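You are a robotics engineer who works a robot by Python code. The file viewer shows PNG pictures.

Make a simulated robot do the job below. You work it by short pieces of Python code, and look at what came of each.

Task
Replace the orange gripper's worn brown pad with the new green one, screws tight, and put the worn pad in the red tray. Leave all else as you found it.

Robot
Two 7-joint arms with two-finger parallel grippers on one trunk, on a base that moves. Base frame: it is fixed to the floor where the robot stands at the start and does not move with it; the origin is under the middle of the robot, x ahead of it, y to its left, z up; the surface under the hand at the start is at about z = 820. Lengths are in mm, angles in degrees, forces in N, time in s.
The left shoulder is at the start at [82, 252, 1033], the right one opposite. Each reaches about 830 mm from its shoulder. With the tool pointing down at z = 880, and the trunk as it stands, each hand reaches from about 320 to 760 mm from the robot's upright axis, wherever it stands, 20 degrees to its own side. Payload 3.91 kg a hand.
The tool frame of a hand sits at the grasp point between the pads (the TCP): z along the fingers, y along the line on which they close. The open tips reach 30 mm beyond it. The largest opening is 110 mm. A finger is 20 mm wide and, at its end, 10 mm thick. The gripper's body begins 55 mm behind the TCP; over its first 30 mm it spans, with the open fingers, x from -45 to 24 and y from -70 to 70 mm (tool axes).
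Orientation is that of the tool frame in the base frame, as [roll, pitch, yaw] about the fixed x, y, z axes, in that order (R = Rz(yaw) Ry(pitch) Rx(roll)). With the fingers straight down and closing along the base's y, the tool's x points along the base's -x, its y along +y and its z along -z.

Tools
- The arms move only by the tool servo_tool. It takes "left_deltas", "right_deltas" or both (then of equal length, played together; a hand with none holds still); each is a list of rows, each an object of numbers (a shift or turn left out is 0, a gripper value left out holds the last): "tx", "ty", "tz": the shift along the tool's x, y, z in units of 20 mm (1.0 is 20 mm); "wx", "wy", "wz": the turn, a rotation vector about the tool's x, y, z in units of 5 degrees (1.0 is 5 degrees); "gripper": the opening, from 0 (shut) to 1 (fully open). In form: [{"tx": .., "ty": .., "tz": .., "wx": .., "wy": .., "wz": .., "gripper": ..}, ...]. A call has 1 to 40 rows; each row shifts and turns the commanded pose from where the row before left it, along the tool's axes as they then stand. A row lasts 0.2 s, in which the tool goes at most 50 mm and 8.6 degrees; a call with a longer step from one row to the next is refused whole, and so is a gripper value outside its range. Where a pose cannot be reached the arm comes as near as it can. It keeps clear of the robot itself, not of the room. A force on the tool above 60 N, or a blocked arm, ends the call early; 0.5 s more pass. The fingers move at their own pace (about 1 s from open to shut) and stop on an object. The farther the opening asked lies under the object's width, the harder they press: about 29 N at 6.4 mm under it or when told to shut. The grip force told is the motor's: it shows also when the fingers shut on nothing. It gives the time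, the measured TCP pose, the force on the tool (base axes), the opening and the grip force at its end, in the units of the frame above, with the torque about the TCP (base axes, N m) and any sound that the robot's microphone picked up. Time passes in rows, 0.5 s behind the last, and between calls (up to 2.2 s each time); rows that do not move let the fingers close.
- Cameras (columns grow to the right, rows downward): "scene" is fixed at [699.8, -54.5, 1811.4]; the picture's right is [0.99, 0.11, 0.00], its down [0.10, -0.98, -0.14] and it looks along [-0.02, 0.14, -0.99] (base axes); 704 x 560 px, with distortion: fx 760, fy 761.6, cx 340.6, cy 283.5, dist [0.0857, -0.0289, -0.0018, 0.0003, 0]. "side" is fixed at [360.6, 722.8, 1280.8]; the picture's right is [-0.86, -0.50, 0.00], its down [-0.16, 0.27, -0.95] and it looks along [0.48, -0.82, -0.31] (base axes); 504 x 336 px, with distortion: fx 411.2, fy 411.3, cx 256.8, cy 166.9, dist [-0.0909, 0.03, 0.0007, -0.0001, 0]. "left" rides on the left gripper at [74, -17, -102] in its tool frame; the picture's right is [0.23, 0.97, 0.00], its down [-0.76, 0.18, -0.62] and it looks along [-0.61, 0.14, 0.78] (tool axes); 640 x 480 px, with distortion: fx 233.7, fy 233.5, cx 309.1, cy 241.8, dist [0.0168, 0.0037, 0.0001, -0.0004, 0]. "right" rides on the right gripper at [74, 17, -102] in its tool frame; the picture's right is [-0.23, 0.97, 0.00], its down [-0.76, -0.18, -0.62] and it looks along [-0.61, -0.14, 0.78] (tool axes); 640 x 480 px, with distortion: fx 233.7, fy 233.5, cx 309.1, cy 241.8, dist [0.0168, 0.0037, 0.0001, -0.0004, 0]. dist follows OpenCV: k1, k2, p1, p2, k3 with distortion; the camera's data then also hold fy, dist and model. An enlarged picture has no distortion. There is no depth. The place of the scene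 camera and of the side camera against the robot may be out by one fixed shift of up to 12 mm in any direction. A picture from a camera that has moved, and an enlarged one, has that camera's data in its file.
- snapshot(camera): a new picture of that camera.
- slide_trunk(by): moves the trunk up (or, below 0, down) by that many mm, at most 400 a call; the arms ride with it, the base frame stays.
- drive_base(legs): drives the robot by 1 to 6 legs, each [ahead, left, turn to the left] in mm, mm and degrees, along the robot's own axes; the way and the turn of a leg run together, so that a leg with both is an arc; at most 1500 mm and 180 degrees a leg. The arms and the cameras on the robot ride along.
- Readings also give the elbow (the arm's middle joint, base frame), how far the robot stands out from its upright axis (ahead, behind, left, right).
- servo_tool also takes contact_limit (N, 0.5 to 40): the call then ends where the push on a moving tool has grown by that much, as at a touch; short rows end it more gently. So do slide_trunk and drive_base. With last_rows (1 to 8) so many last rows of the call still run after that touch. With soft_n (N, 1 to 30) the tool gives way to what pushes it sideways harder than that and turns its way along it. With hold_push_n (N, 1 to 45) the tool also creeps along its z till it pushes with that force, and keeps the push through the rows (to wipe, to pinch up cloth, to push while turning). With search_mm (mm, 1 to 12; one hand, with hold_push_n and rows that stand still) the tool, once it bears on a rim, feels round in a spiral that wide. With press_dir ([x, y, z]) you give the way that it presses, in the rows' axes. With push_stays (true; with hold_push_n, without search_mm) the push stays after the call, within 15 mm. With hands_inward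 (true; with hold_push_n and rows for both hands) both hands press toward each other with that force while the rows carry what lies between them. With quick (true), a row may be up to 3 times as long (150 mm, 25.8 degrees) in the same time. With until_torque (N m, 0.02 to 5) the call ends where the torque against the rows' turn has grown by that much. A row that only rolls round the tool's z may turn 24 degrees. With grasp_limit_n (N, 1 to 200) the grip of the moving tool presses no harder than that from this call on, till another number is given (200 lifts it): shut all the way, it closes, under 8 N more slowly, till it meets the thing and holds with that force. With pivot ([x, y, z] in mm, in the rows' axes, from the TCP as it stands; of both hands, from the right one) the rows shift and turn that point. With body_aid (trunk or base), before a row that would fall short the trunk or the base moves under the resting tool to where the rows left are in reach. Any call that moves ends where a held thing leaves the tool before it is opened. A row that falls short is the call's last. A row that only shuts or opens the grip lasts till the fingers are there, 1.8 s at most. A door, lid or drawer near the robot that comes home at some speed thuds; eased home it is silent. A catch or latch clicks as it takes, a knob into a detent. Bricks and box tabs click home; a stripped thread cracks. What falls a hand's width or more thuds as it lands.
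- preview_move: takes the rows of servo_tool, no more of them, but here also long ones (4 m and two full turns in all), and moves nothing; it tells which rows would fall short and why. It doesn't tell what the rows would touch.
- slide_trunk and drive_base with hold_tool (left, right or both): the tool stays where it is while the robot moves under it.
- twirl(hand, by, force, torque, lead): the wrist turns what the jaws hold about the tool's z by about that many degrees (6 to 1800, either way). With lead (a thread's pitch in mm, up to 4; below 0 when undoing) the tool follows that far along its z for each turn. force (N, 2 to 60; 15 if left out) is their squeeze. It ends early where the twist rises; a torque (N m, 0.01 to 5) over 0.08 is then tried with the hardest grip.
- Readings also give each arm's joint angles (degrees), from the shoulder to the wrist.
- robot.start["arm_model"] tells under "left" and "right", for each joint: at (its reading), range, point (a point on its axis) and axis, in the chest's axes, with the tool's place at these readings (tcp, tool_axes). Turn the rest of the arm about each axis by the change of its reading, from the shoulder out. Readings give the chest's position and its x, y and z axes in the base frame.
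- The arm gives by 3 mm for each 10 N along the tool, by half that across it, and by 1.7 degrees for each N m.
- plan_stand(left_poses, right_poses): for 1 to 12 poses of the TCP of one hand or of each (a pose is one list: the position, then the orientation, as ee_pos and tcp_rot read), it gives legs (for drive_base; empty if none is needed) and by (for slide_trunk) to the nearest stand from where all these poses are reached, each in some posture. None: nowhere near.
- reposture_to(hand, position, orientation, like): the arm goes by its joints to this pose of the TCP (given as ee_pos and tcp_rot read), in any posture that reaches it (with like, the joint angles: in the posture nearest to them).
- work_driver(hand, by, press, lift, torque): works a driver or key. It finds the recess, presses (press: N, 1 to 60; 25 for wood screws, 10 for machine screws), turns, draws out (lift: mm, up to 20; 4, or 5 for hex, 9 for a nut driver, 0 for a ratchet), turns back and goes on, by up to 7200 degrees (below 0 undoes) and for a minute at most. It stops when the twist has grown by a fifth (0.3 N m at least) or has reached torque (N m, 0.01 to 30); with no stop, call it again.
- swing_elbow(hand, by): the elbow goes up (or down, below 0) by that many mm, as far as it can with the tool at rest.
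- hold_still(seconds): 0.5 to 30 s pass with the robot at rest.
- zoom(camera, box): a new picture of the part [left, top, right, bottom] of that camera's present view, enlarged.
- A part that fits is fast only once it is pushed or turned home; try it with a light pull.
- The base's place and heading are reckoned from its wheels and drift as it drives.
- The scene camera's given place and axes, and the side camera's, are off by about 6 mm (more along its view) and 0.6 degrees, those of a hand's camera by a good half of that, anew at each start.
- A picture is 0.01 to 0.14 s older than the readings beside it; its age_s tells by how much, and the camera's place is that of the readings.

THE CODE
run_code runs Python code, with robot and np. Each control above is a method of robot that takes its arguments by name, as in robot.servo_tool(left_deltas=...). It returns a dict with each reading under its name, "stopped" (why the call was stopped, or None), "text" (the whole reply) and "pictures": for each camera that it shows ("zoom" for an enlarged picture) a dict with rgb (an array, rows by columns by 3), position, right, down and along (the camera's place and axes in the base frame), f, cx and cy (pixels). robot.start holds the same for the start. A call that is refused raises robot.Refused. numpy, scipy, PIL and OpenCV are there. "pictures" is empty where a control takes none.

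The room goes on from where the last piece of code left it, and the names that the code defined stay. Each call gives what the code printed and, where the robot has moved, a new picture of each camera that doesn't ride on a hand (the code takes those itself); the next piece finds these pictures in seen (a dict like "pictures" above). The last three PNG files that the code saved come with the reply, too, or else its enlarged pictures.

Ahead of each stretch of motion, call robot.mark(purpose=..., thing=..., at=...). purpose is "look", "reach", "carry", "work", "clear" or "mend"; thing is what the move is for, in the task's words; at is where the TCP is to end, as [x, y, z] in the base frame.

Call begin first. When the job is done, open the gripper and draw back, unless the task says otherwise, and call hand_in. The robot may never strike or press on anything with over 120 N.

Request:
begin()

```text
The code runs in /workdir/runs/start0.
time_s: 0.0
left_ee_pos: [505.3, 211.9, 1117.8]
left_tcp_rot: [-180.0, 0.1, -179.9]
left_contact_force: [1.0, -0.3, 0.3]
left_ft_torque: [-0.01, -0.01, 0.04]
left_finger_gap: 109.8
left_gripper_force: 0.1
left_joint angles: [151.1, 36.6, -81.0, 87.2, -67.6, 115.2, -122.7]
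left_elbow: [334.3, 425.0, 1167.4]
right_ee_pos: [398.1, -164.6, 1198.0]
right_tcp_rot: [179.9, 0.1, -179.9]
right_contact_force: [0.1, 0.8, 0.0]
right_ft_torque: [-0.02, -0.01, 0.01]
right_finger_gap: 110.1
right_gripper_force: 0.2
right_joint angles: [168.4, 33.8, -84.6, 92.9, -48.1, 115.2, -109.3]
right_elbow: [291.7, -411.3, 1240.9]
trunk travel left (down, up): [-294.0, 220.0]
robot x, y, heading: [1.2, -3.9, -0.2]
stands out: [555.0, 316.0, 500.0, 481.0]
chest position: [65.1, 1.0, 1044.4]
chest axes: [[0.8297, 0.0, -0.5582], [0.0, 1.0, 0.0], [0.5582, 0.0, 0.8297]]
at 0 s; pictures: scene, side
```

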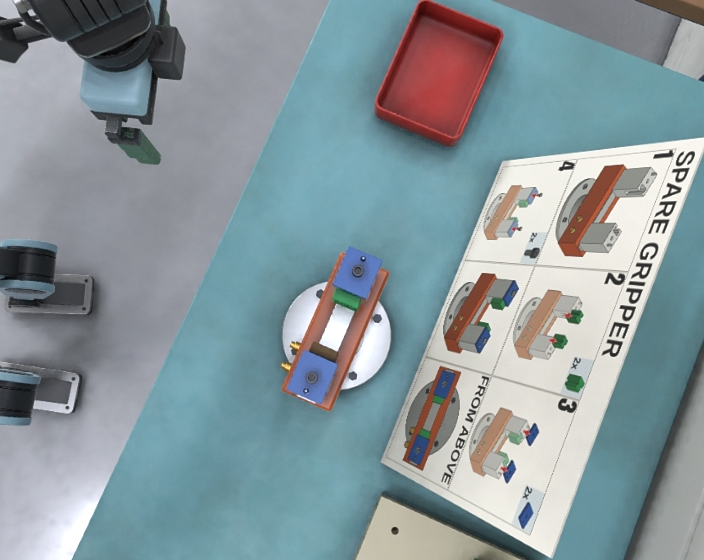

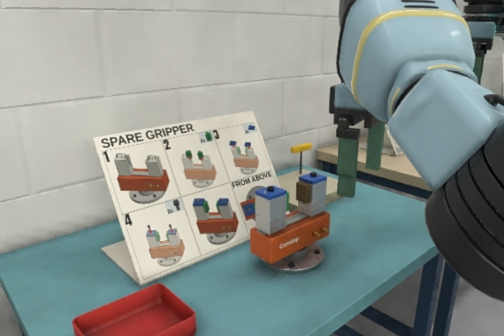

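```python
from PIL import Image
import cv2, json
print(robot.start.keys())
print(robot.start['arm_model'])
def save(p,name):
    Image.fromarray(p['rgb']).save(name)
for c in ['left','right']:
    r=robot.snapshot(camera=c)
    p=r['pictures'][c]
    print({k:v for k,v in p.items() if k!='rgb'})
    save(p,c+'.png')
r=robot.zoom(camera='scene',box=[380,130,704,560]); save(r['pictures']['zoom'],'z1.png')
print({k:v for k,v in r['pictures']['zoom'].items() if k!='rgb'}, r['pictures']['zoom']['rgb'].shape)
```

```text
dict_keys(['stopped', 'text', 'time_s', 'left_ee_pos', 'left_tcp_rot', 'left_contact_force', 'left_ft_torque', 'left_finger_gap', 'left_gripper_force', 'left_joint angles', 'left_elbow', 'right_ee_pos', 'right_tcp_rot', 'right_contact_force', 'right_ft_torque', 'right_finger_gap', 'right_gripper_force', 'right_joint angles', 'right_elbow', 'trunk travel left (down, up)', 'robot x, y, heading', 'stands out', 'chest position', 'chest axes', 'pictures', 'arm_model'])
{'left': {'at': [151.08, 36.65, -81.01, 87.15, -67.63, 115.16, -122.66], 'range': [[-66.0, 170.0], [-23.0, 147.0], [-147.0, 147.0], [2.0, 144.0], [-164.0, 164.0], [-115.0, 115.0], [-172.0, 172.0]], 'point': [[20.0, 182.0, 0.0], [20.0, 252.0, 0.0], [58.7, 311.6, 70.1], [153.6, 426.9, 251.5], [181.5, 371.1, 333.1], [216.4, 211.9, 463.8], [247.2, 211.9, 418.2]], 'axis': [[0.0, -1.0, 0.0], [-0.8753, 0.0, 0.4836], [-0.388, -0.5969, -0.7022], [0.9096, -0.1253, -0.3961], [-0.1675, 0.7618, -0.6257], [0.6978, 0.54, 0.4707], [-0.5592, -0.0001, 0.8291]], 'slides': [False, False, False, False, False, False, False], 'tcp': [322.7, 211.9, 306.3], 'tool_axes': [[-0.8291, -0.0005, -0.5592], [-0.0004, 1.0, -0.0002], [0.5592, 0.0001, -0.8291]]}, 'right': {'at': [168.39, 33.8, -84.61, 92.89, -48.15, 115.16, -109.3], 'range':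 [[-66.0, 170.0], [-23.0, 147.0], [-147.0, 147.0], [2.0, 144.0], [-164.0, 164.0], [-115.0, 115.0], [-172.0, 172.0]], 'point': [[20.0, -182.0, 0.0], [20.0, -252.0, 0.0], [36.7, -307.5, 81.3], [76.2, -412.3, 287.7], [82.3, -343.8, 364.1], [84.6, -165.3, 472.6], [115.3, -165.3, 427.0]], 'axis': [[0.0, -1.0, 0.0], [0.9796, 0.0, -0.2012], [0.1672, -0.5563, 0.814], [-0.9857, -0.0781, 0.1491], [0.0109, 0.8543, 0.5197], [-0.7828, 0.3307, -0.5271], [0.5585, -0.0002, -0.8295]], 'slides': [False, False, False, False, False, False, False], 'tcp': [190.7, -165.3, 315.0], 'tool_axes': [[-0.8295, 0.0001, -0.5585], [0.0002, 1.0, -0.0001], [0.5585, -0.0002, -0.8295]]}}
{'position': array([ 429.1,  194.1, 1220.8]), 'right': array([-0.2278,  0.9737,  0.    ]), 'down': array([0.7602, 0.1778, 0.6249]), 'along': array([ 0.6084,  0.1423, -0.7807]), 'f': 233.7, 'cx': 309.1, 'cy': 241.8, 'fy': 233.5, 'dist': array([ 0.0168,  0.0037,  0.0001, -0.0004,  0.    ]), 'model': 'radial', 'age_s': 0.035}
{'position': array([ 325.1, -147.9, 1298.9]), 'right': array([2.270e-01, 9.739e-01, 4.000e-04]), 'down': array([ 0.7615, -0.1777,  0.6234]), 'along': array([ 0.6072, -0.1412, -0.7819]), 'f': 233.7, 'cx': 309.1, 'cy': 241.8, 'fy': 233.5, 'dist': array([ 0.0168,  0.0037,  0.0001, -0.0004,  0.    ]), 'model': 'radial', 'age_s': 0.045}
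{'position': array([ 699.8,  -54.5, 1811.4]), 'right': array([0.9944, 0.106 , 0.    ]), 'down': array([ 0.105 , -0.9842, -0.1427]), 'along': array([-0.0151,  0.1419, -0.9898]), 'f': 1005.0, 'cx': 228.4, 'cy': 201.5, 'age_s': 0.072} (563, 704, 3)
at 0 s; pictures: left.png, right.png, z1.png
```

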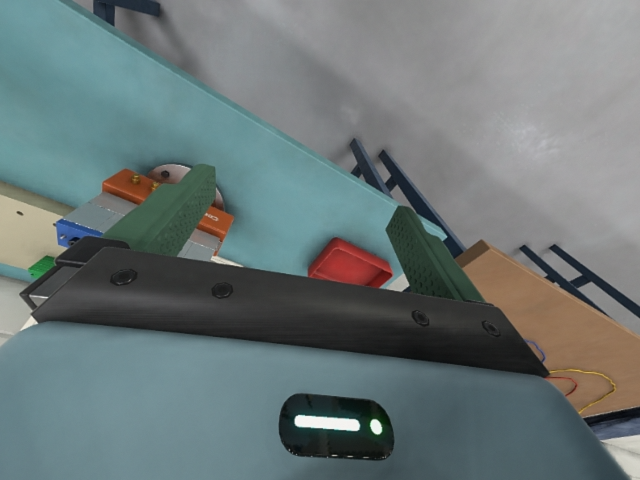

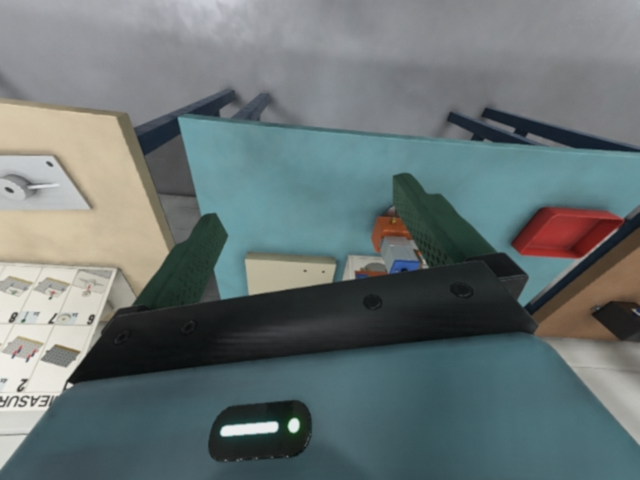

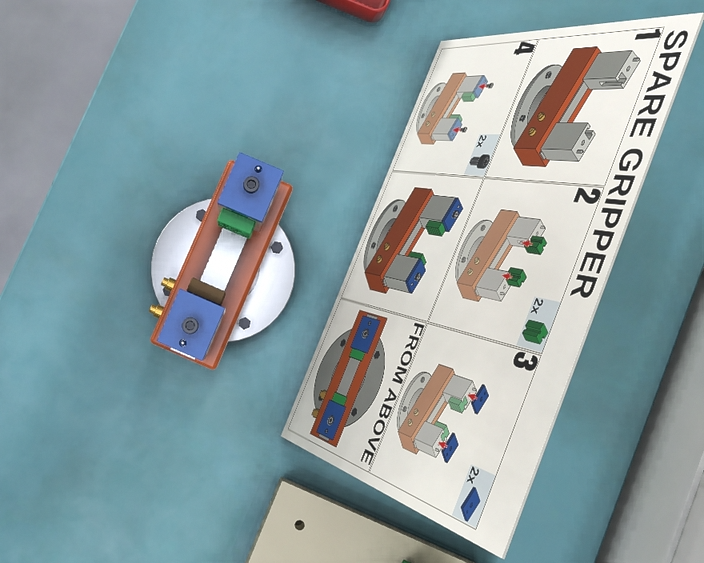

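```python
def z(cam,box,name=None,rot=0):
    r=robot.zoom(camera=cam,box=box); p=r['pictures']['zoom']
    if name:
        im=Image.fromarray(p['rgb'])
        if rot: im=im.rotate(rot,expand=True,resample=Image.BICUBIC)
        im.save(name)
    return p
z('scene',[540,150,680,270],'z1.png',90)
z('scene',[490,270,630,400],'z2.png',90)
z('scene',[450,390,590,540],'z3.png',90)
```

```text
at 0 s; pictures: z1.png, z2.png, z3.png
```

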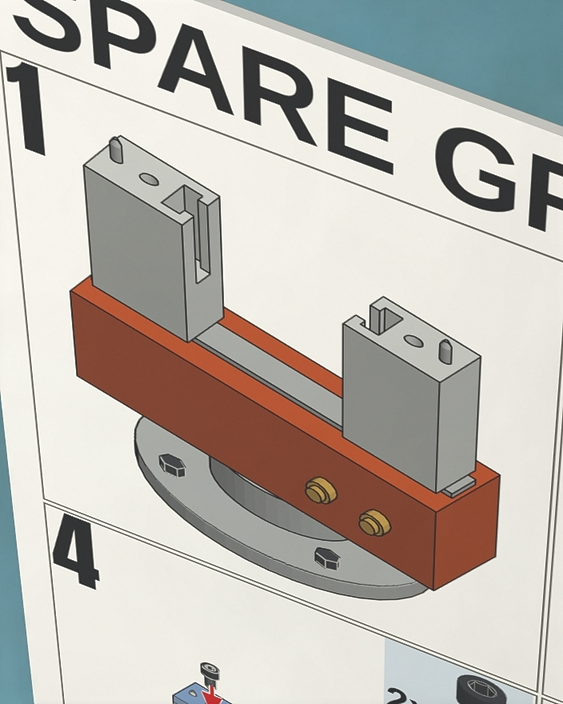

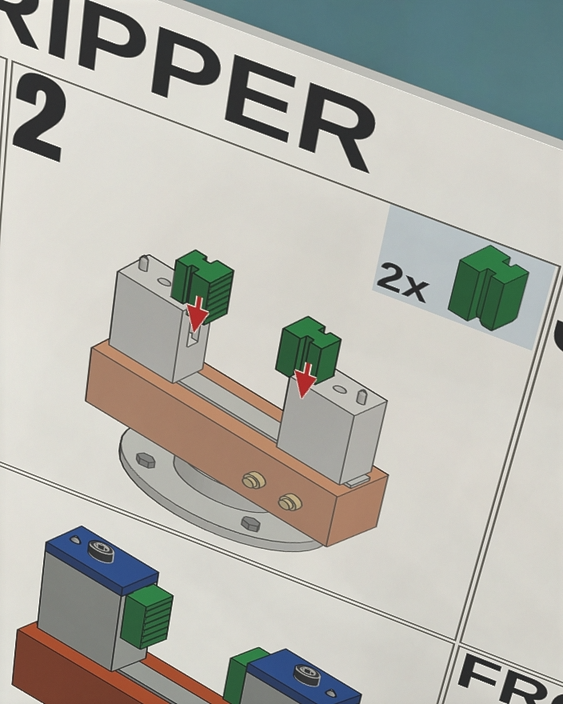

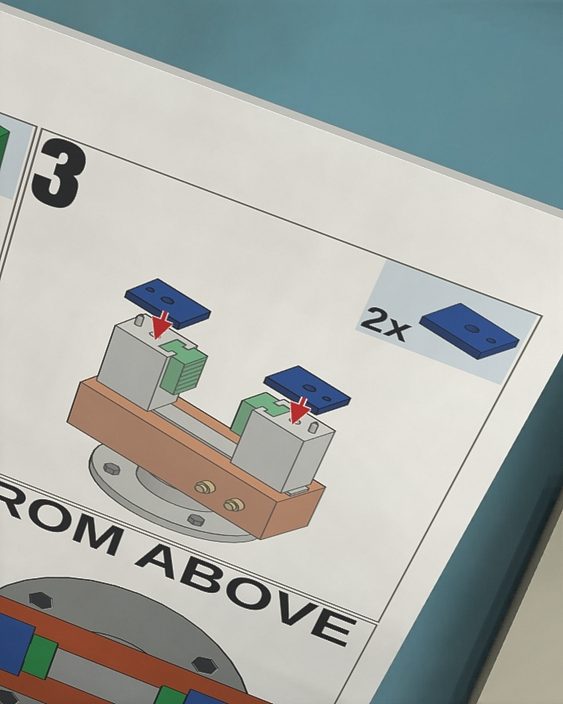

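```python
z('scene',[460,160,580,270],'z1.png',90)
z('scene',[420,260,540,370],'z2.png',90)
z('scene',[385,360,505,480],'z3.png',90)
```

```text
at 0 s; pictures: z1.png, z2.png, z3.png
```

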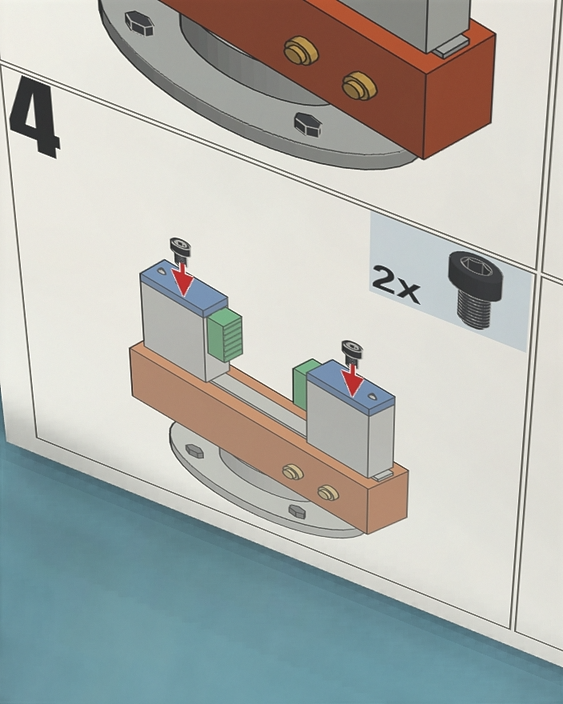

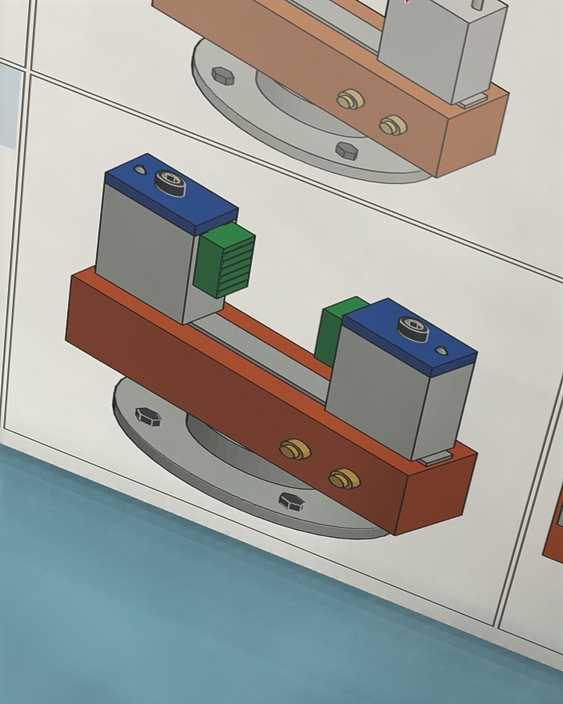

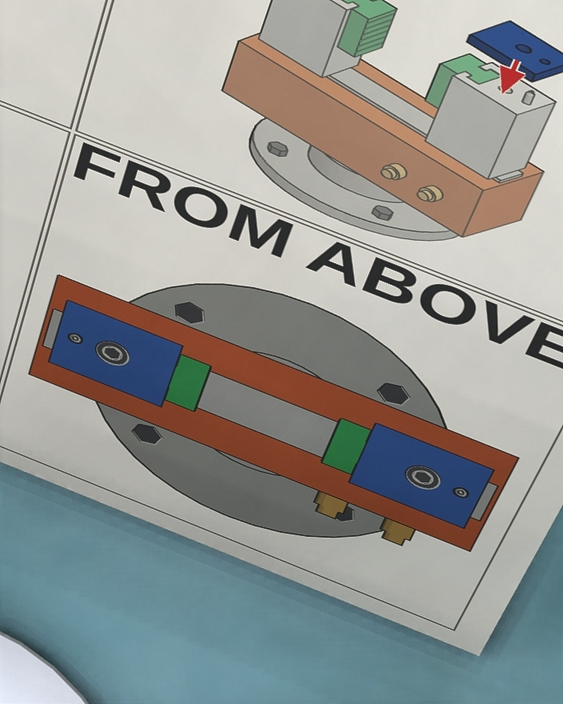

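```python
pS1=z('scene',[260,320,380,420],'z1.png')
pS2=z('scene',[295,235,415,335],'z2.png')
pD1=z('side',[225,135,365,275],'z3.png')
```

```text
at 0 s; pictures: z1.png, z2.png, z3.png
```

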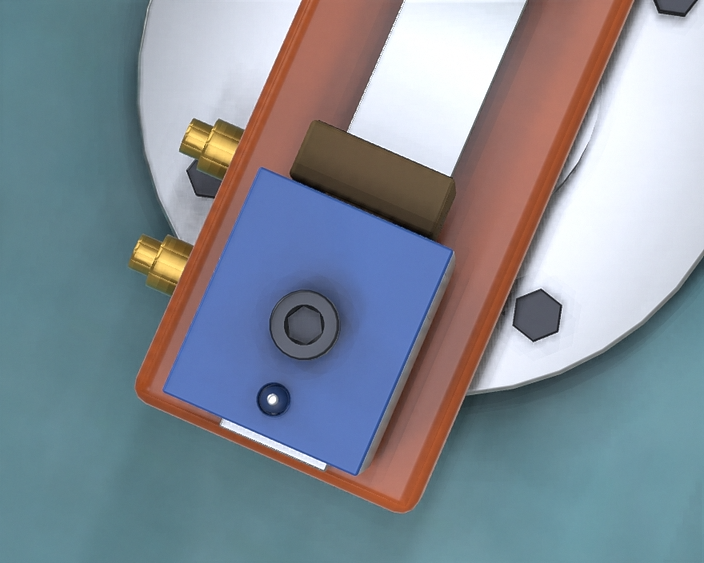

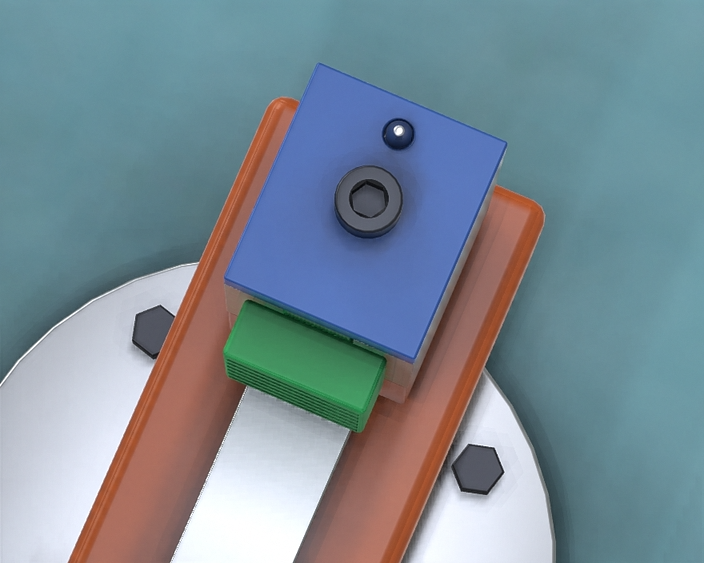

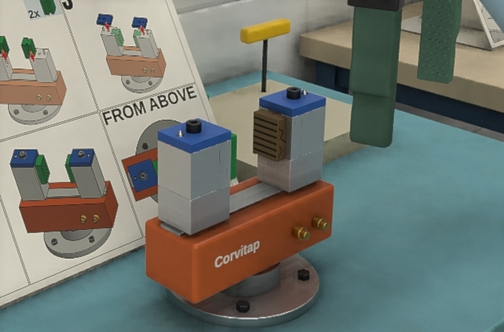

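```python
pD2=z('side',[270,135,350,215],'z1.png')
pS3=z('scene',[350,470,520,560],'z2.png')
pL=z('left',[0,160,140,300],'z3.png')
```

```text
at 0 s; pictures: z1.png, z2.png, z3.png
```

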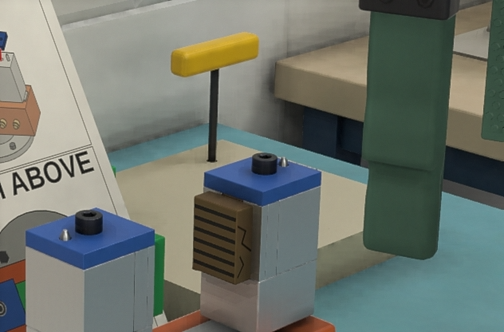

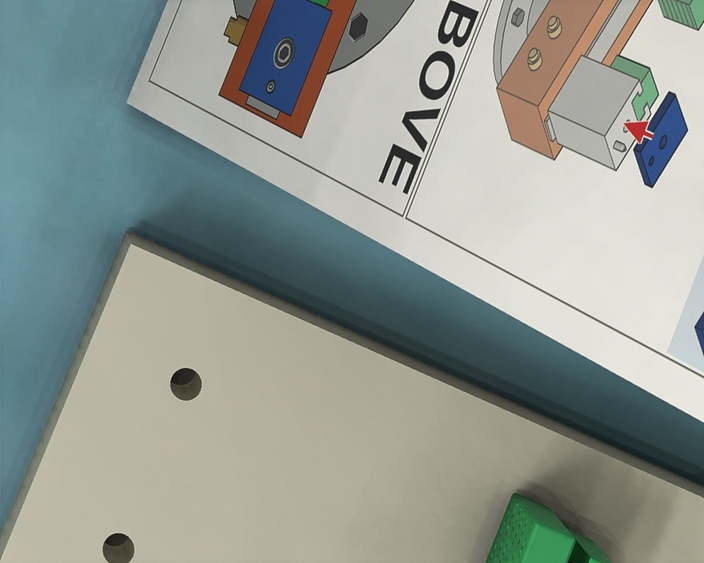

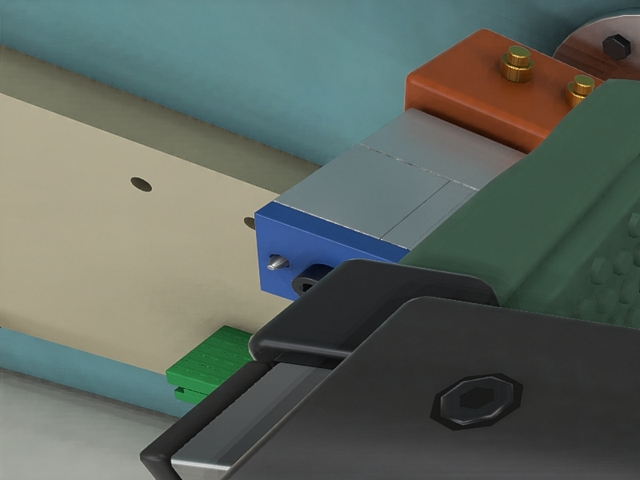

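```python
pR=z('right',[230,190,430,320],'z1.png')
pD3=z('side',[230,160,310,240],'z2.png')
pD4=z('side',[280,100,480,260],'z3.png')
```

```text
at 0 s; pictures: z1.png, z2.png, z3.png
```

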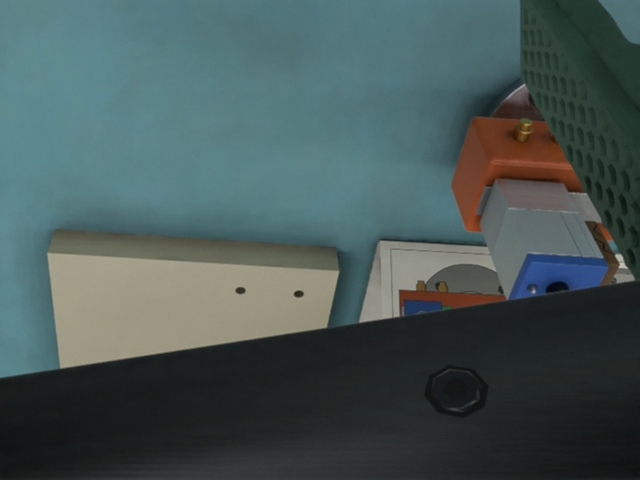

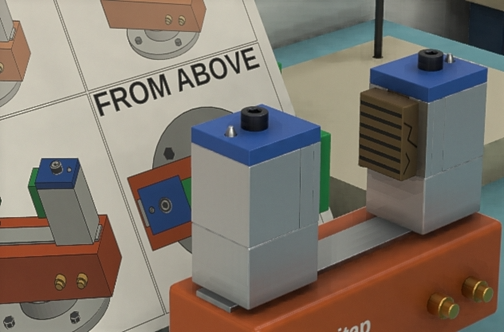

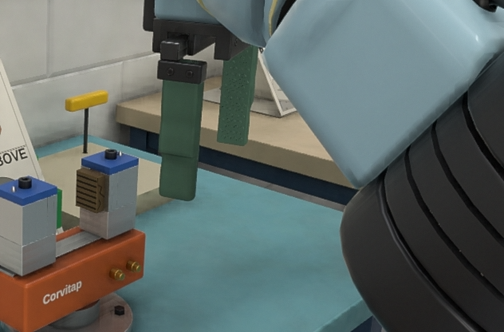

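```python
from scipy.spatial.transform import Rotation as Rot
np.set_printoptions(precision=2,suppress=True,linewidth=160)
def ray(p,uv):
    u,v=uv
    if 'dist' in p and p['dist'] is not None:
        K=np.array([[p['f'],0,p['cx']],[0,p.get('fy',p['f']),p['cy']],[0,0,1]])
        xy=cv2.undistortPoints(np.array([[[u,v]]],float),K,np.array(p['dist'],float))[0,0]
    else:
        xy=np.array([(u-p['cx'])/p['f'],(v-p['cy'])/p['f']])
    d=xy[0]*np.array(p['right'])+xy[1]*np.array(p['down'])+np.array(p['along'])
    return np.array(p['position'],float),d/np.linalg.norm(d)
def tri(*obs):
    A=np.zeros((3,3));b=np.zeros(3);rs=[]
    for p,uv in obs:
        o,d=ray(p,uv);M=np.eye(3)-np.outer(d,d);A+=M;b+=M@o;rs.append((o,M))
    X=np.linalg.solve(A,b)
    return X,[round(float(np.linalg.norm(M@(X-o))),2) for o,M in rs]
def onz(p,uv,zz):
    o,d=ray(p,uv);return o+d*(zz-o[2])/d[2]
def proj(p,X):
    v=np.array(X,float)-np.array(p['position']);c=np.array([v@p['right'],v@p['down'],v@p['along']])
    if 'dist' in p and p['dist'] is not None:
        K=np.array([[p['f'],0,p['cx']],[0,p.get('fy',p['f']),p['cy']],[0,0,1]])
        return cv2.projectPoints(c.reshape(1,1,3),np.zeros(3),np.zeros(3),K,np.array(p['dist'],float))[0][0,0]
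    return np.array([p['cx']+p['f']*c[0]/c[2],p['cy']+p['f']*c[1]/c[2]])
print('A',tri((pS1,(304,324)),(pD2,(264.5,157))))
print('B',tri((pS2,(369,199)),(pD2,(88.5,213))))
print('pinA',tri((pS1,(273,399)),(pD2,(283,157))), tri((pS1,(273,399)),(pL,(271,263))),tri((pS1,(273,399)),(pR,(532,290))),tri((pL,(271,263)),(pR,(532,290))))
print('capA corners')
print(tri((pS1,(261,168)),(pD2,(262,193))),tri((pS1,(454,252)),(pD2,(205,172))),tri((pS1,(164,391)),(pD2,(321,173))))
print(tri((pS1,(164,391)),(pL,(255,213))),tri((pS1,(358,474)),(pL,(261,289))))
print(tri((pS1,(164,391)),(pR,(528,255))),tri((pS1,(261,168)),(pR,(608,266))))
print('holes',tri((pS3,(186,384)),(pR,(298.5,294))),tri((pS3,(118,549)),(pR,(240.5,290.5))),tri((pS3,(118,549)),(pL,(141,184))),tri((pR,(240.5,290.5)),(pL,(141,184))))
for zz in (840,845,850): print(onz(pD2,(212.5,160),zz))
```

```text
A (array([ 667.33,  -41.32, 1001.72]), [0.23, 0.23])
B (array([ 704.62,   77.52, 1003.24]), [0.01, 0.01])
pinA (array([662.97, -55.74, 998.2 ]), [0.23, 0.23]) (array([663.99, -54.71, 994.85]), [1.35, 1.35]) (array([663.77, -58.85, 994.09]), [3.28, 3.28]) (array([671.11, -60.43, 988.53]), [0.26, 0.26])
capA corners
(array([655.92, -12.68, 993.42]), [0.13, 0.13]) (array([693.26, -24.96, 994.08]), [0.76, 0.76]) (array([642.19, -56.41, 992.94]), [0.15, 0.15])
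(array([643.74, -54.97, 992.04]), [2.03, 2.03]) (array([681.47, -66.78, 991.63]), [1.54, 1.54])
(array([642.62, -59.25, 986.76]), [2.97, 2.97]) (array([656.79, -15.96, 991.33]), [3.51, 3.51])
holes (array([ 782.55, -212.43,  851.64]), [2.58, 2.58]) (array([ 767.24, -259.88,  851.79]), [2.01, 2.01]) (array([ 768.43, -256.54,  852.88]), [1.59, 1.59]) (array([ 775.32, -263.82,  845.26]), [0.92, 0.92])
[ 877.8  -456.56  840.  ]
[ 871.93 -443.19  845.  ]
[ 866.06 -429.81  850.  ]
at 0 s; pictures: none, as the robot has not moved
```

```python
sc=robot.snapshot(camera='scene')['pictures']['scene']
sd=robot.snapshot(camera='side')['pictures']['side']
for uv in [(330,2),(200,283),(76,555)]: print('edge',onz(sc,uv,820))
for uv in [(420,2),(503,29),(460,146),(375,116)]: print('tray',onz(sc,uv,850))
for uv in [(382,461),(502,161)]: print('sheet bottom',onz(sc,uv,822))
print('sheet top',tri((sc,(552,557)),(sd,(253,111))))
print('base bits',onz(sc,(92,295),30),onz(sc,(80,392),30),onz(sc,(56,265),300),onz(sc,(56,265),600))
for uv in [(515,493),(575,535)]: print('green',onz(pS3,uv,886))
z('scene',[0,200,280,440],'z1.png')
pT=z('scene',[350,0,540,160],'z2.png')
z('side',[280,180,504,336],'z3.png')
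```

```text
edge [628.8  473.68 820.  ]
edge [500.83  68.64 820.  ]
edge [ 396.04 -282.97  820.  ]
tray [750.16 470.05 850.  ]
tray [862.83 443.53 850.  ]
tray [820.86 279.61 850.  ]
tray [706.52 308.52 850.  ]
sheet bottom [ 760.95 -132.77  822.  ]
sheet bottom [881.84 274.35 822.  ]
sheet top (array([ 900.23, -179.54, 1090.14]), [4.17, 4.17])
base bits [ 96.25 111.78  30.  ] [ 103.99 -112.87   30.  ] [108.49 138.62 300.  ] [225.86 100.29 600.  ]
green [ 873.98 -223.83  886.  ]
green [ 891.58 -233.3   886.  ]
at 0 s; pictures: z1.png, z2.png, z3.png
```

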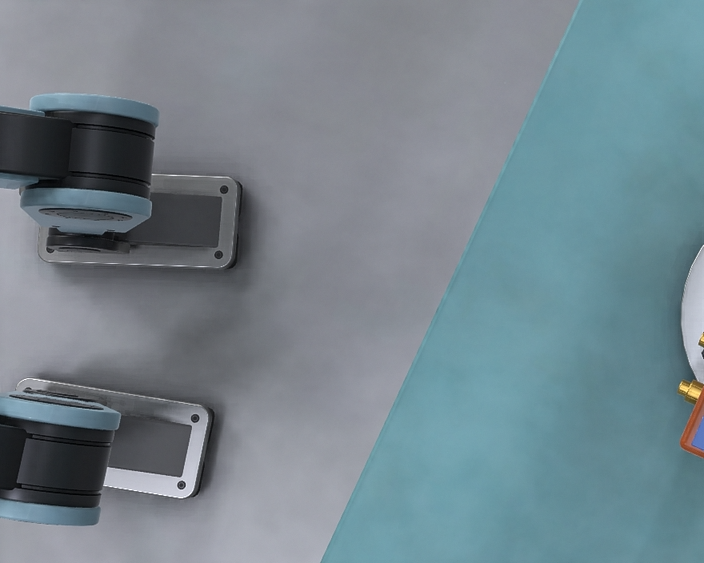

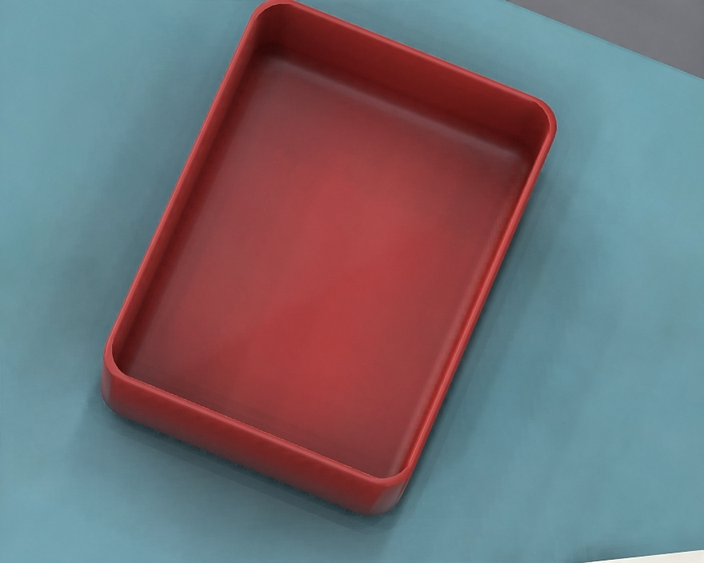

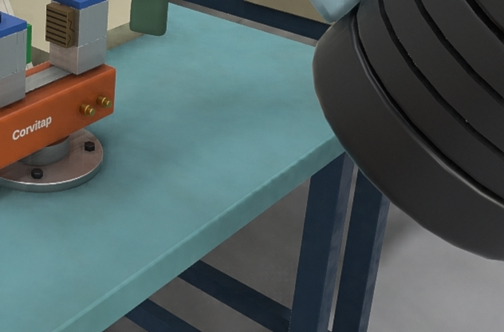

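```python
pH=z('scene',[0,0,230,180],'z1.png')
pH2=z('side',[300,0,504,210],'z2.png')
pH3=z('side',[80,95,300,300],'z3.png')
th=np.radians(-17.1)
U=np.array([np.cos(th),np.sin(th),0]);V=np.array([-np.sin(th),np.cos(th),0]);Z=np.array([0,0,1.])
def uvz(X): return np.array([X@U,X@V,X[2]])
def W(u,v,zz): return u*U+v*V+zz*Z
for n,X in dict(A=[667.33,-41.32,1001.72],B=[704.62,77.52,1003.24],h1=[782.55,-212.43,851.64],h2=[767.24,-259.88,851.79],key=[866,-430,850],g=[873.98,-223.83,886],g2=[891.58,-233.3,886],sb=[760.95,-132.77,822],st=[900.23,-179.54,1090],tray=[785,375,850]).items(): print(n,uvz(np.array(X)))
```

```text
A [ 649.98  156.73 1001.72]
B [ 650.68  281.28 1003.24]
h1 [810.42  27.06 851.64]
h2 [809.74 -22.79 851.79]
key [ 954.15 -156.35  850.  ]
g [901.16  43.05 886.  ]
g2 [920.77  39.17 886.  ]
sb [766.35  96.85 822.  ]
st [ 913.23   93.1  1090.  ]
tray [640.03 589.24 850.  ]
at 0 s; pictures: z1.png, z2.png, z3.png
```

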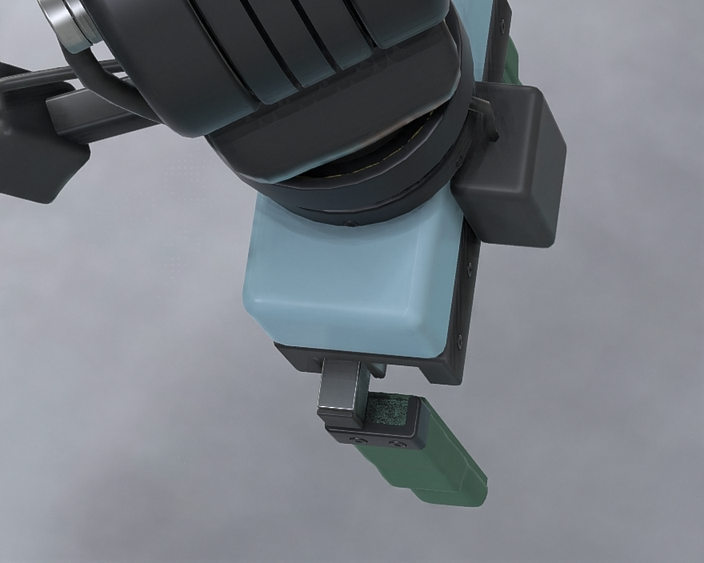

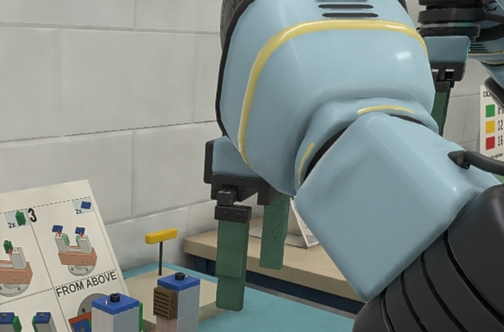

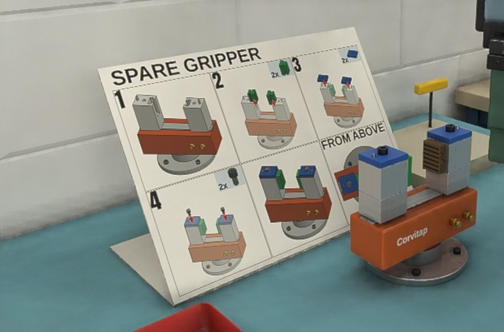

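```python
def Rdown(xdir_deg,tilt=0):
    # tool pointing down, tool x at heading xdir (deg, in table frame; 0=+u, 90=+v); tilt>0 leans the wrist toward tool +x
    a=np.radians(xdir_deg); x=np.cos(a)*U+np.sin(a)*V; zz=-Z; y=np.cross(zz,x)
    R=np.column_stack([x,y,zz])
    return R@Rot.from_euler('y',-tilt,degrees=True).as_matrix()
def rpy(R): return Rot.from_matrix(R).as_euler('xyz',degrees=True)
def Rm(e): return Rot.from_euler('xyz',e,degrees=True).as_matrix()
def pose(X,R): return [float(a) for a in list(X)+list(rpy(R))]
print(Rdown(180,10))
Lp=[(W(650,162,1017),Rdown(90)),(W(650,192,1000),Rdown(90)),(W(650,192,1070),Rdown(90)),(W(905,29,897),Rdown(180,8)),(W(880,20,960),Rdown(180,8)),(W(640,560,880),Rdown(150)),(W(560,400,852),Rdown(120))]
Rp=[(W(954,-156,935),Rdown(-90)),(W(954,-156,990),Rdown(-90)),(W(650,157,1100),Rdown(-90)),(W(650,157,1130),Rdown(-150))]
r=robot.plan_stand(left_poses=[pose(*p) for p in Lp],right_poses=[pose(*p) for p in Rp]); print(r['text'])
def asif(ur,vr,hd,P):
    o=W(ur,vr,0);Rz=Rot.from_euler('z',hd,degrees=True).as_matrix()
    return [pose(Rz.T@(X-o),Rz.T@R) for X,R in P]
for ur,vr in [(290,80),(260,80),(240,60),(260,40),(260,120)]:
    r=robot.plan_stand(left_poses=asif(ur,vr,-17.1,Lp),right_poses=asif(ur,vr,-17.1,Rp)); print(ur,vr,r['text'])
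```

```text
[[-0.94  0.29  0.17]
 [ 0.29  0.96 -0.05]
 [-0.17  0.   -0.98]]
legs: None
by: None
290 80 legs: [[150.0, -150.0, 0.0], [0.0, 0.0, 15.0]]
by: 200.0
260 80 legs: [[150.0, -150.0, 0.0], [0.0, 0.0, 15.0]]
by: 200.0
240 60 legs: [[150.0, -75.0, 0.0], [0.0, 0.0, 15.0]]
by: 200.0
260 40 legs: [[150.0, -75.0, 0.0], [0.0, 0.0, 15.0]]
by: 200.0
260 120 legs: [[150.0, -150.0, 0.0], [0.0, 0.0, 15.0]]
by: 200.0
at 0 s; pictures: scene, side
```

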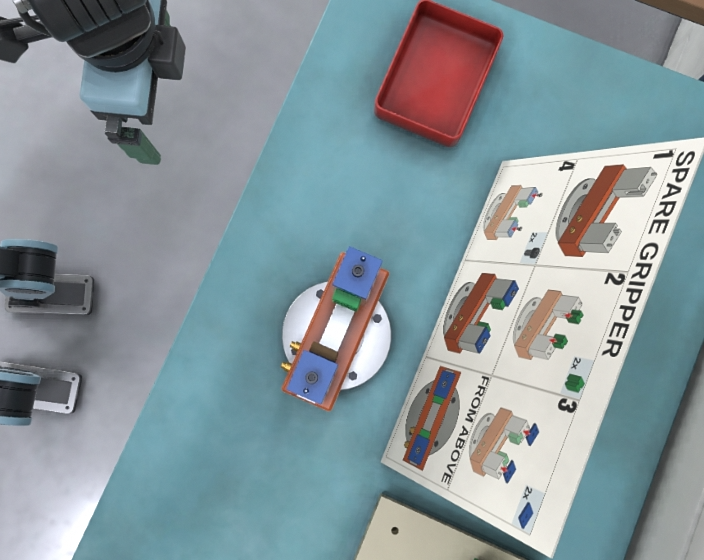

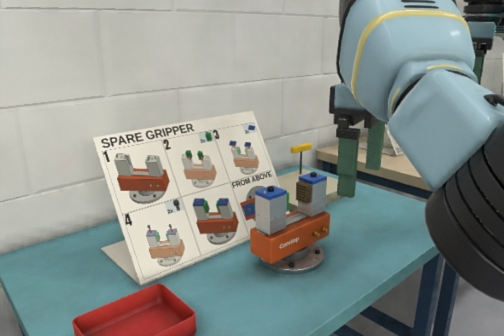

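```python
from scipy.optimize import least_squares
AM=robot.start['arm_model']
def fk(hand,q):
    m=AM[hand];R=np.eye(3);t=np.zeros(3);pts=[]
    for i in range(7):
        p=np.array(m['point'][i]);a=np.array(m['axis'][i]);a=a/np.linalg.norm(a)
        pts.append(R@p+t)
        Ri=Rot.from_rotvec(a*np.radians(q[i]-m['at'][i])).as_matrix()
        t=R@(p-Ri@p)+t;R=R@Ri
    return R@np.array(m['tcp'])+t,R@np.array(m['tool_axes']).T,pts
cp0=np.array(robot.start['chest position']);CA0=np.array(robot.start['chest axes']).T
for h in ('left','right'):
    X,R,pts=fk(h,AM[h]['at']);print(cp0+CA0@X,rpy(CA0@R));print(np.array([cp0+CA0@p for p in pts]))
names=['cap','pad','padup','green','greenup','tray','capdown']
for n,p in zip(names,Lp):
    r=robot.plan_stand(left_poses=asif(290,80,-17.1,[p])); print(n,r['text'].replace('\n',' '))
for n,p in zip(['key','keyup','A','Aup'],Rp):
    r=robot.plan_stand(right_poses=asif(290,80,-17.1,[p])); print(n,r['text'].replace('\n',' '))
print('real')
for n,p in zip(names,Lp):
    r=robot.plan_stand(left_poses=[pose(*p)]); print(n,r['text'].replace('\n',' '))
for n,p in zip(['key','keyup','A','Aup'],Rp):
    r=robot.plan_stand(right_poses=[pose(*p)]); print(n,r['text'].replace('\n',' '))
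```

```text
[ 503.82  212.9  1118.41] [ 180.      0.07 -179.97]
[[  81.69  183.   1033.24]
 [  81.69  253.   1033.24]
 [ 152.93  312.6  1069.8 ]
 [ 332.93  427.9  1167.33]
 [ 401.63  372.1  1219.46]
 [ 503.54  212.9  1308.42]
 [ 503.64  212.9  1253.39]]
[ 399.16 -164.3  1199.31] [-179.99    0.02  179.99]
[[  81.69 -181.   1033.24]
 [  81.69 -251.   1033.24]
 [ 140.93 -306.5  1091.37]
 [ 288.92 -411.3  1240.57]
 [ 336.62 -342.8  1300.55]
 [ 399.1  -164.3  1389.29]
 [ 399.12 -164.3  1334.32]]
cap legs: [] by: 0.0
pad legs: [] by: 0.0
padup legs: [] by: 0.0
green legs: [[75.0, -75.0, 0.0]] by: 0.0
greenup legs: [[75.0, -75.0, 0.0]] by: 0.0
tray legs: [] by: 0.0
capdown legs: [[-75.0, 0.0, 0.0]] by: 0.0
key legs: [[75.0, 0.0, 0.0]] by: 0.0
keyup legs: [[150.0, 0.0, 0.0]] by: 0.0
A legs: [] by: 100.0
Aup legs: [] by: 100.0
real
cap legs: [[150.0, -75.0, 0.0]] by: 0.0
pad legs: [[150.0, -75.0, 0.0]] by: 0.0
padup legs: [[150.0, -150.0, 0.0]] by: 0.0
green legs: [[300.0, -75.0, 0.0], [0.0, 0.0, -30.0]] by: 0.0
greenup legs: [[300.0, -75.0, 0.0], [0.0, 0.0, -30.0]] by: 0.0
tray legs: [[225.0, 0.0, 0.0]] by: 0.0
capdown legs: [[75.0, 0.0, 0.0]] by: 0.0
key legs: [[300.0, -75.0, 0.0]] by: 0.0
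keyup legs: [[300.0, -75.0, 0.0]] by: 0.0
A legs: [[150.0, 150.0, 0.0]] by: 0.0
Aup legs: [[150.0, 75.0, 0.0]] by: 100.0
at 0 s; pictures: scene, side
```

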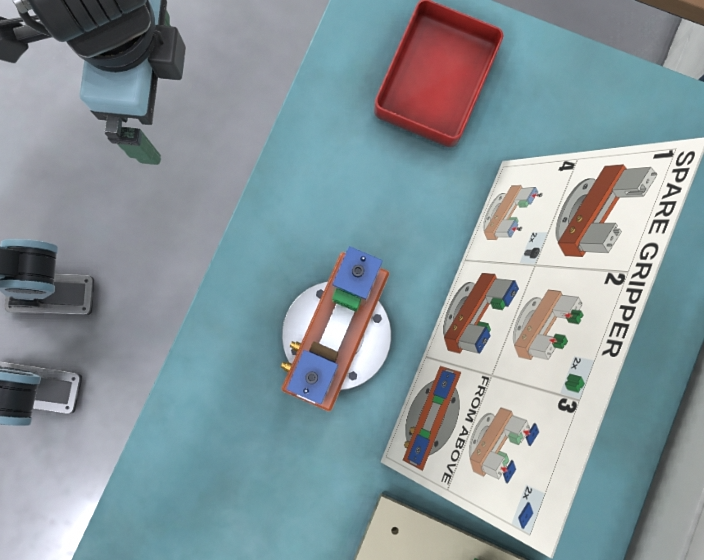

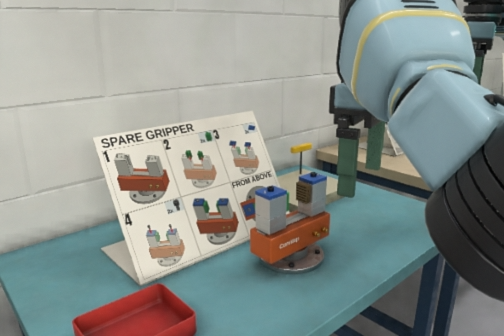

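```python
def ik(hand,X,R,q0,cp=cp0,CA=CA0,elb=None,wq=0.02):
    rng=np.array(AM[hand]['range'])
    Xc=CA.T@(X-cp);Rc=CA.T@R
    def f(q):
        x,r,pts=fk(hand,q)
        e=[x-Xc,200*Rot.from_matrix(Rc.T@r).as_rotvec()]
        if elb is not None: e.append([0.02*((cp+CA@pts[3])[2]-elb)])
        else: e.append(wq*0.2*(q-q0))
        return np.concatenate(e)
    s=least_squares(f,np.clip(q0,rng[:,0]+1e-3,rng[:,1]-1e-3),bounds=(rng[:,0],rng[:,1]))
    x,r,pts=fk(hand,s.x)
    return s.x,np.linalg.norm(s.fun[:6]),np.array([cp+CA@p for p in pts])
def asifT(ur,vr,hd,p):
    o=W(ur,vr,0);Rz=Rot.from_euler('z',hd,degrees=True).as_matrix()
    return Rz.T@(p[0]-o),Rz.T@p[1]
for ur,vr in [(290,80),(310,40)]:
  print(ur,vr)
  for n,p in zip(names,Lp):
    X,R=asifT(ur,vr,-17.1,p);q,e,pts=ik('left',X,R,np.array(AM['left']['at']));print(n,X.round(0),q.round(0),round(e,1),pts[3].round(0))
  for n,p in zip(['key','keyup','A','Aup'],Rp):
    X,R=asifT(ur,vr,-17.1,p);q,e,pts=ik('right',X,R,np.array(AM['right']['at']));print(n,X.round(0),q.round(0),round(e,1),pts[3].round(0))
def row(T0,T1,g=None):
    t=T0[1].T@(T1[0]-T0[0])/20;w=np.degrees(Rot.from_matrix(T0[1].T@T1[1]).as_rotvec())/5
    d=dict(tx=float(t[0]),ty=float(t[1]),tz=float(t[2]),wx=float(w[0]),wy=float(w[1]),wz=float(w[2]))
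    if g is not None: d['gripper']=float(np.clip(g,0,1))
    return d
S=robot.start
def cur(h,r=None):
    r=r or S
    return np.array(r[h+'_ee_pos'],float),Rm(r[h+'_tcp_rot'])
def prev(h,Ts):
    T=cur(h);rows=[]
    for t in Ts: rows.append(row(T,t));T=t
    return robot.preview_move(**{h+'_deltas':rows})
print(prev('right',[asifT(290,80,-17.1,p) for p in [Rp[1],Rp[0],Rp[1],Rp[3],Rp[2]]])['text'])
print(prev('left',[asifT(290,80,-17.1,p) for p in [Lp[2],Lp[0],Lp[2],Lp[4],Lp[3]]])['text'])
```

```text
290 80
cap [ 360.   82. 1017.] [ 137.   26.  -70.  121.  -66.  106. -170.] 0.0 [ 383.  375. 1112.]
pad [ 360.  112. 1000.] [ 133.   32.  -69.  125.  -67.  106. -172.] 0.0 [ 373.  405. 1093.]
padup [ 360.  112. 1070.] [ 139.   29.  -62.  117.  -60.  113. -172.] 0.0 [ 373.  389. 1125.]
green [615. -51. 897.] [ 132.   -4.  -94.   56.  -88.   87. -120.] 0.0 [ 409.  200. 1077.]
greenup [590. -60. 960.] [ 138.   -4.  -91.   59.  -84.   92. -117.] 0.0 [ 402.  201. 1112.]
tray [350. 480. 880.] [ 163.   97. -119.  127.  -90.  103. -172.] 30.8 [  80.  587. 1013.]
capdown [270. 320. 852.] [  61.   69.  -18.  144.  -84.  115. -172.] 43.4 [166. 560. 932.]
key [ 664. -236.  935.] [ 167.   24. -147.  105.  -99.   41. -172.] 148.4 [ 326. -371. 1227.]
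keyup [ 664. -236.  990.] [ 170.   25. -144.  105.  -96.   45. -172.] 163.2 [ 313. -377. 1239.]
A [ 360.   77. 1100.] [ 151.   -1.  -72.   88.  -63.  106. -172.] 0.0 [ 374. -215. 1191.]
Aup [ 360.   77. 1130.] [ 162.    0.  -81.   84.  -52.  101. -119.] 0.0 [ 339. -221. 1244.]
310 40
cap [ 340.  122. 1017.] [ 136.   33.  -67.  127.  -63.  106. -170.] 0.0 [ 365.  413. 1108.]
pad [ 340.  152. 1000.] [ 132.   39.  -64.  131.  -64.  108. -172.] 0.0 [ 353.  441. 1083.]
padup [ 340.  152. 1070.] [ 139.   36.  -60.  123.  -56.  114. -172.] 0.0 [ 354.  427. 1120.]
green [595. -11. 897.] [ 132.    6.  -93.   71.  -89.   87. -115.] 0.0 [ 413.  255. 1078.]
greenup [570. -20. 960.] [ 138.    5.  -90.   74.  -85.   92. -112.] 0.0 [ 406.  254. 1113.]
tray [330. 520. 880.] [ 102.  102.  -65.  128.  -90.   94. -172.] 52.9 [  48.  584. 1060.]
capdown [250. 360. 852.] [  48.   74.   -5.  144.  -81.  115. -172.] 59.8 [134. 573. 950.]
key [ 644. -196.  935.] [ 169.   20. -147.  107.  -94.   39. -172.] 137.3 [ 325. -347. 1242.]
keyup [ 644. -196.  990.] [ 170.   24. -138.  106.  -91.   50. -172.] 152.0 [ 314. -369. 1242.]
A [ 340.  117. 1100.] [ 155.   -7.  -75.   83.  -60.  103. -172.] 0.0 [ 357. -180. 1208.]
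Aup [ 340.  117. 1130.] [ 164.   -7.  -81.   79.  -51.  100. -118.] 0.0 [ 328. -183. 1248.]
right hand would fall short: row 1, 2, 3, 4, 5 (row 1: joint 6, 7 at its end (1 is at the shoulder); short by 165.0 mm and 43.0 degrees; the last pose is in reach with the trunk moved by 50.0 mm; with body_aid the robot looks for a place from which the rows are in reach)
every row is in reach
at 0 s; pictures: scene, side
```

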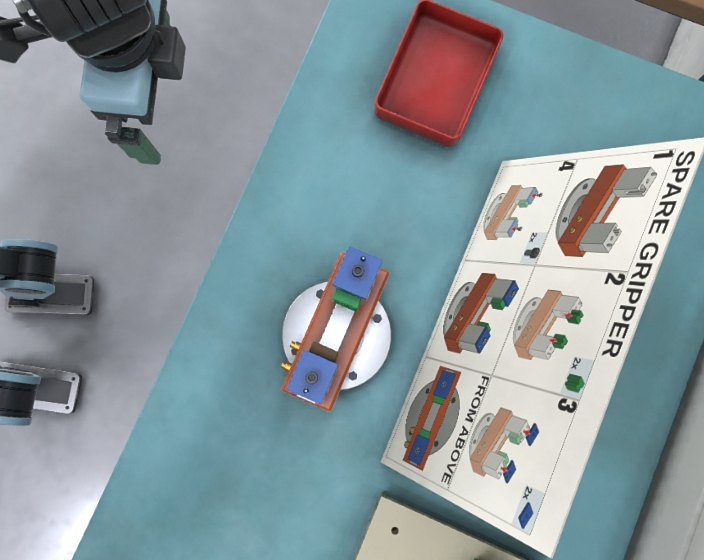

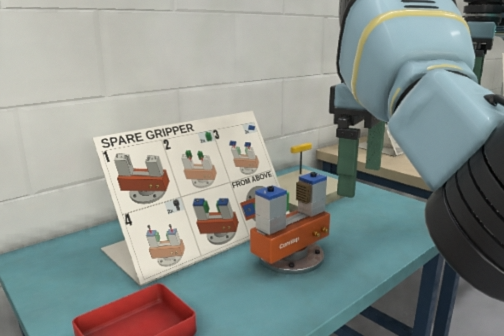

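```python
L0=robot.snapshot(camera='left');pl=L0['pictures']['left'];pr=robot.snapshot(camera='right')['pictures']['right']
TL=cur('left',L0);TR=cur('right',L0)
def totool(T,X): return T[1].T@(X-T[0])
def onplane_tool(p,uv,T,ax,val):
    o,d=ray(p,uv);o=totool(T,o);d=T[1].T@d
    return o+d*(val-o[ax])/d[ax]
print('cam in tool',totool(TL,pl['position']),totool(TR,pr['position']))
for uv in [(31,318),(549,374),(104,248),(500,307),(0,348),(628,480)]: print(uv,onplane_tool(pl,uv,TL,0,24))
for uv in [(193,165),(215,166),(398,206),(414,207)]: print(uv,onplane_tool(pl,uv,TL,0,10),onplane_tool(pl,uv,TL,2,30))
for uv,zz in [((247,305),-120),((415,325),-120),((275,343),-70),((440,358),-70),((462,385),-55),((485,505),30),((412,497),30),((565,145),-135),((555,245),-120),((0,190),-120),((90,150),-120)]: print(uv,onplane_tool(pH,uv,TL,2,zz))
pH4=z('side',[300,70,420,200],'z1.png')
pF1=z('left',[150,140,270,230],'z2.png')
pF2=z('left',[350,180,470,270],'z3.png')
```

```text
Traceback (most recent call last):
  File "code13", line 3, in <module>
    TL=cur('left',L0);TR=cur('right',L0)
  File "code12", line 31, in cur
    return np.array(r[h+'_ee_pos'],float),Rm(r[h+'_tcp_rot'])
                    ~^^^^^^^^^^^^^
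KeyError: 'left_ee_pos'
at 0 s; pictures: none, as the robot has not moved
```

```python
print(L0.keys())
TL=cur('left');TR=cur('right')
def totool(T,X): return T[1].T@(X-T[0])
def onplane_tool(p,uv,T,ax,val):
    o,d=ray(p,uv);o=totool(T,o);d=T[1].T@d
    return o+d*(val-o[ax])/d[ax]
print('cam in tool',totool(TL,pl['position']),totool(TR,pr['position']))
for uv in [(31,318),(549,374),(104,248),(500,307),(0,348),(628,480)]: print(uv,onplane_tool(pl,uv,TL,0,24))
for uv in [(193,165),(215,166),(398,206),(414,207)]: print(uv,onplane_tool(pl,uv,TL,0,10),onplane_tool(pl,uv,TL,2,30))
for uv,zz in [((247,305),-120),((415,325),-120),((275,343),-70),((440,358),-70),((462,385),-55),((485,505),30),((412,497),30),((565,145),-135),((555,245),-120),((0,190),-120),((90,150),-120)]: print(uv,onplane_tool(pH,uv,TL,2,zz))
pH4=z('side',[300,70,420,200],'z1.png')
pF1=z('left',[150,140,270,230],'z2.png')
pF2=z('left',[350,180,470,270],'z3.png')
```

```text
dict_keys(['stopped', 'text', 'taken', 'pictures'])
cam in tool [  76.05  -17.67 -103.13] [  72.79   17.   -101.  ]
(31, 318) [ 24.   -61.11 -75.65]
(549, 374) [ 24.    61.12 -74.68]
(104, 248) [ 24.   -61.7  -54.67]
(500, 307) [ 24.    62.3  -53.14]
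(0, 348) [ 24.   -60.82 -81.45]
(628, 480) [ 24.    59.83 -93.94]
(193, 165) [ 10.   -73.46  35.4 ] [ 12.58 -71.29  30.  ]
(215, 166) [ 10.   -62.39  40.62] [ 14.88 -59.09  30.  ]
(398, 206) [10.   61.25 39.89] [14.57 55.79 30.  ]
(414, 207) [10.   74.91 43.79] [16.2  66.22 30.  ]
(247, 305) [  30.44  -60.65 -120.  ]
(415, 325) [ -12.67  -61.48 -120.  ]
(275, 343) [ 40.8  -52.69 -70.  ]
(440, 358) [ -4.93 -52.25 -70.  ]
(462, 385) [ -7.6  -54.28 -55.  ]
(485, 505) [  4.67 -64.32  30.  ]
(412, 497) [ 27.97 -64.12  30.  ]
(565, 145) [ -47.99  -16.53 -135.  ]
(555, 245) [ -45.08  -36.73 -120.  ]
(0, 190) [  97.87  -36.77 -120.  ]
(90, 150) [  76.75  -23.73 -120.  ]
at 0 s; pictures: z1.png, z2.png, z3.png
```

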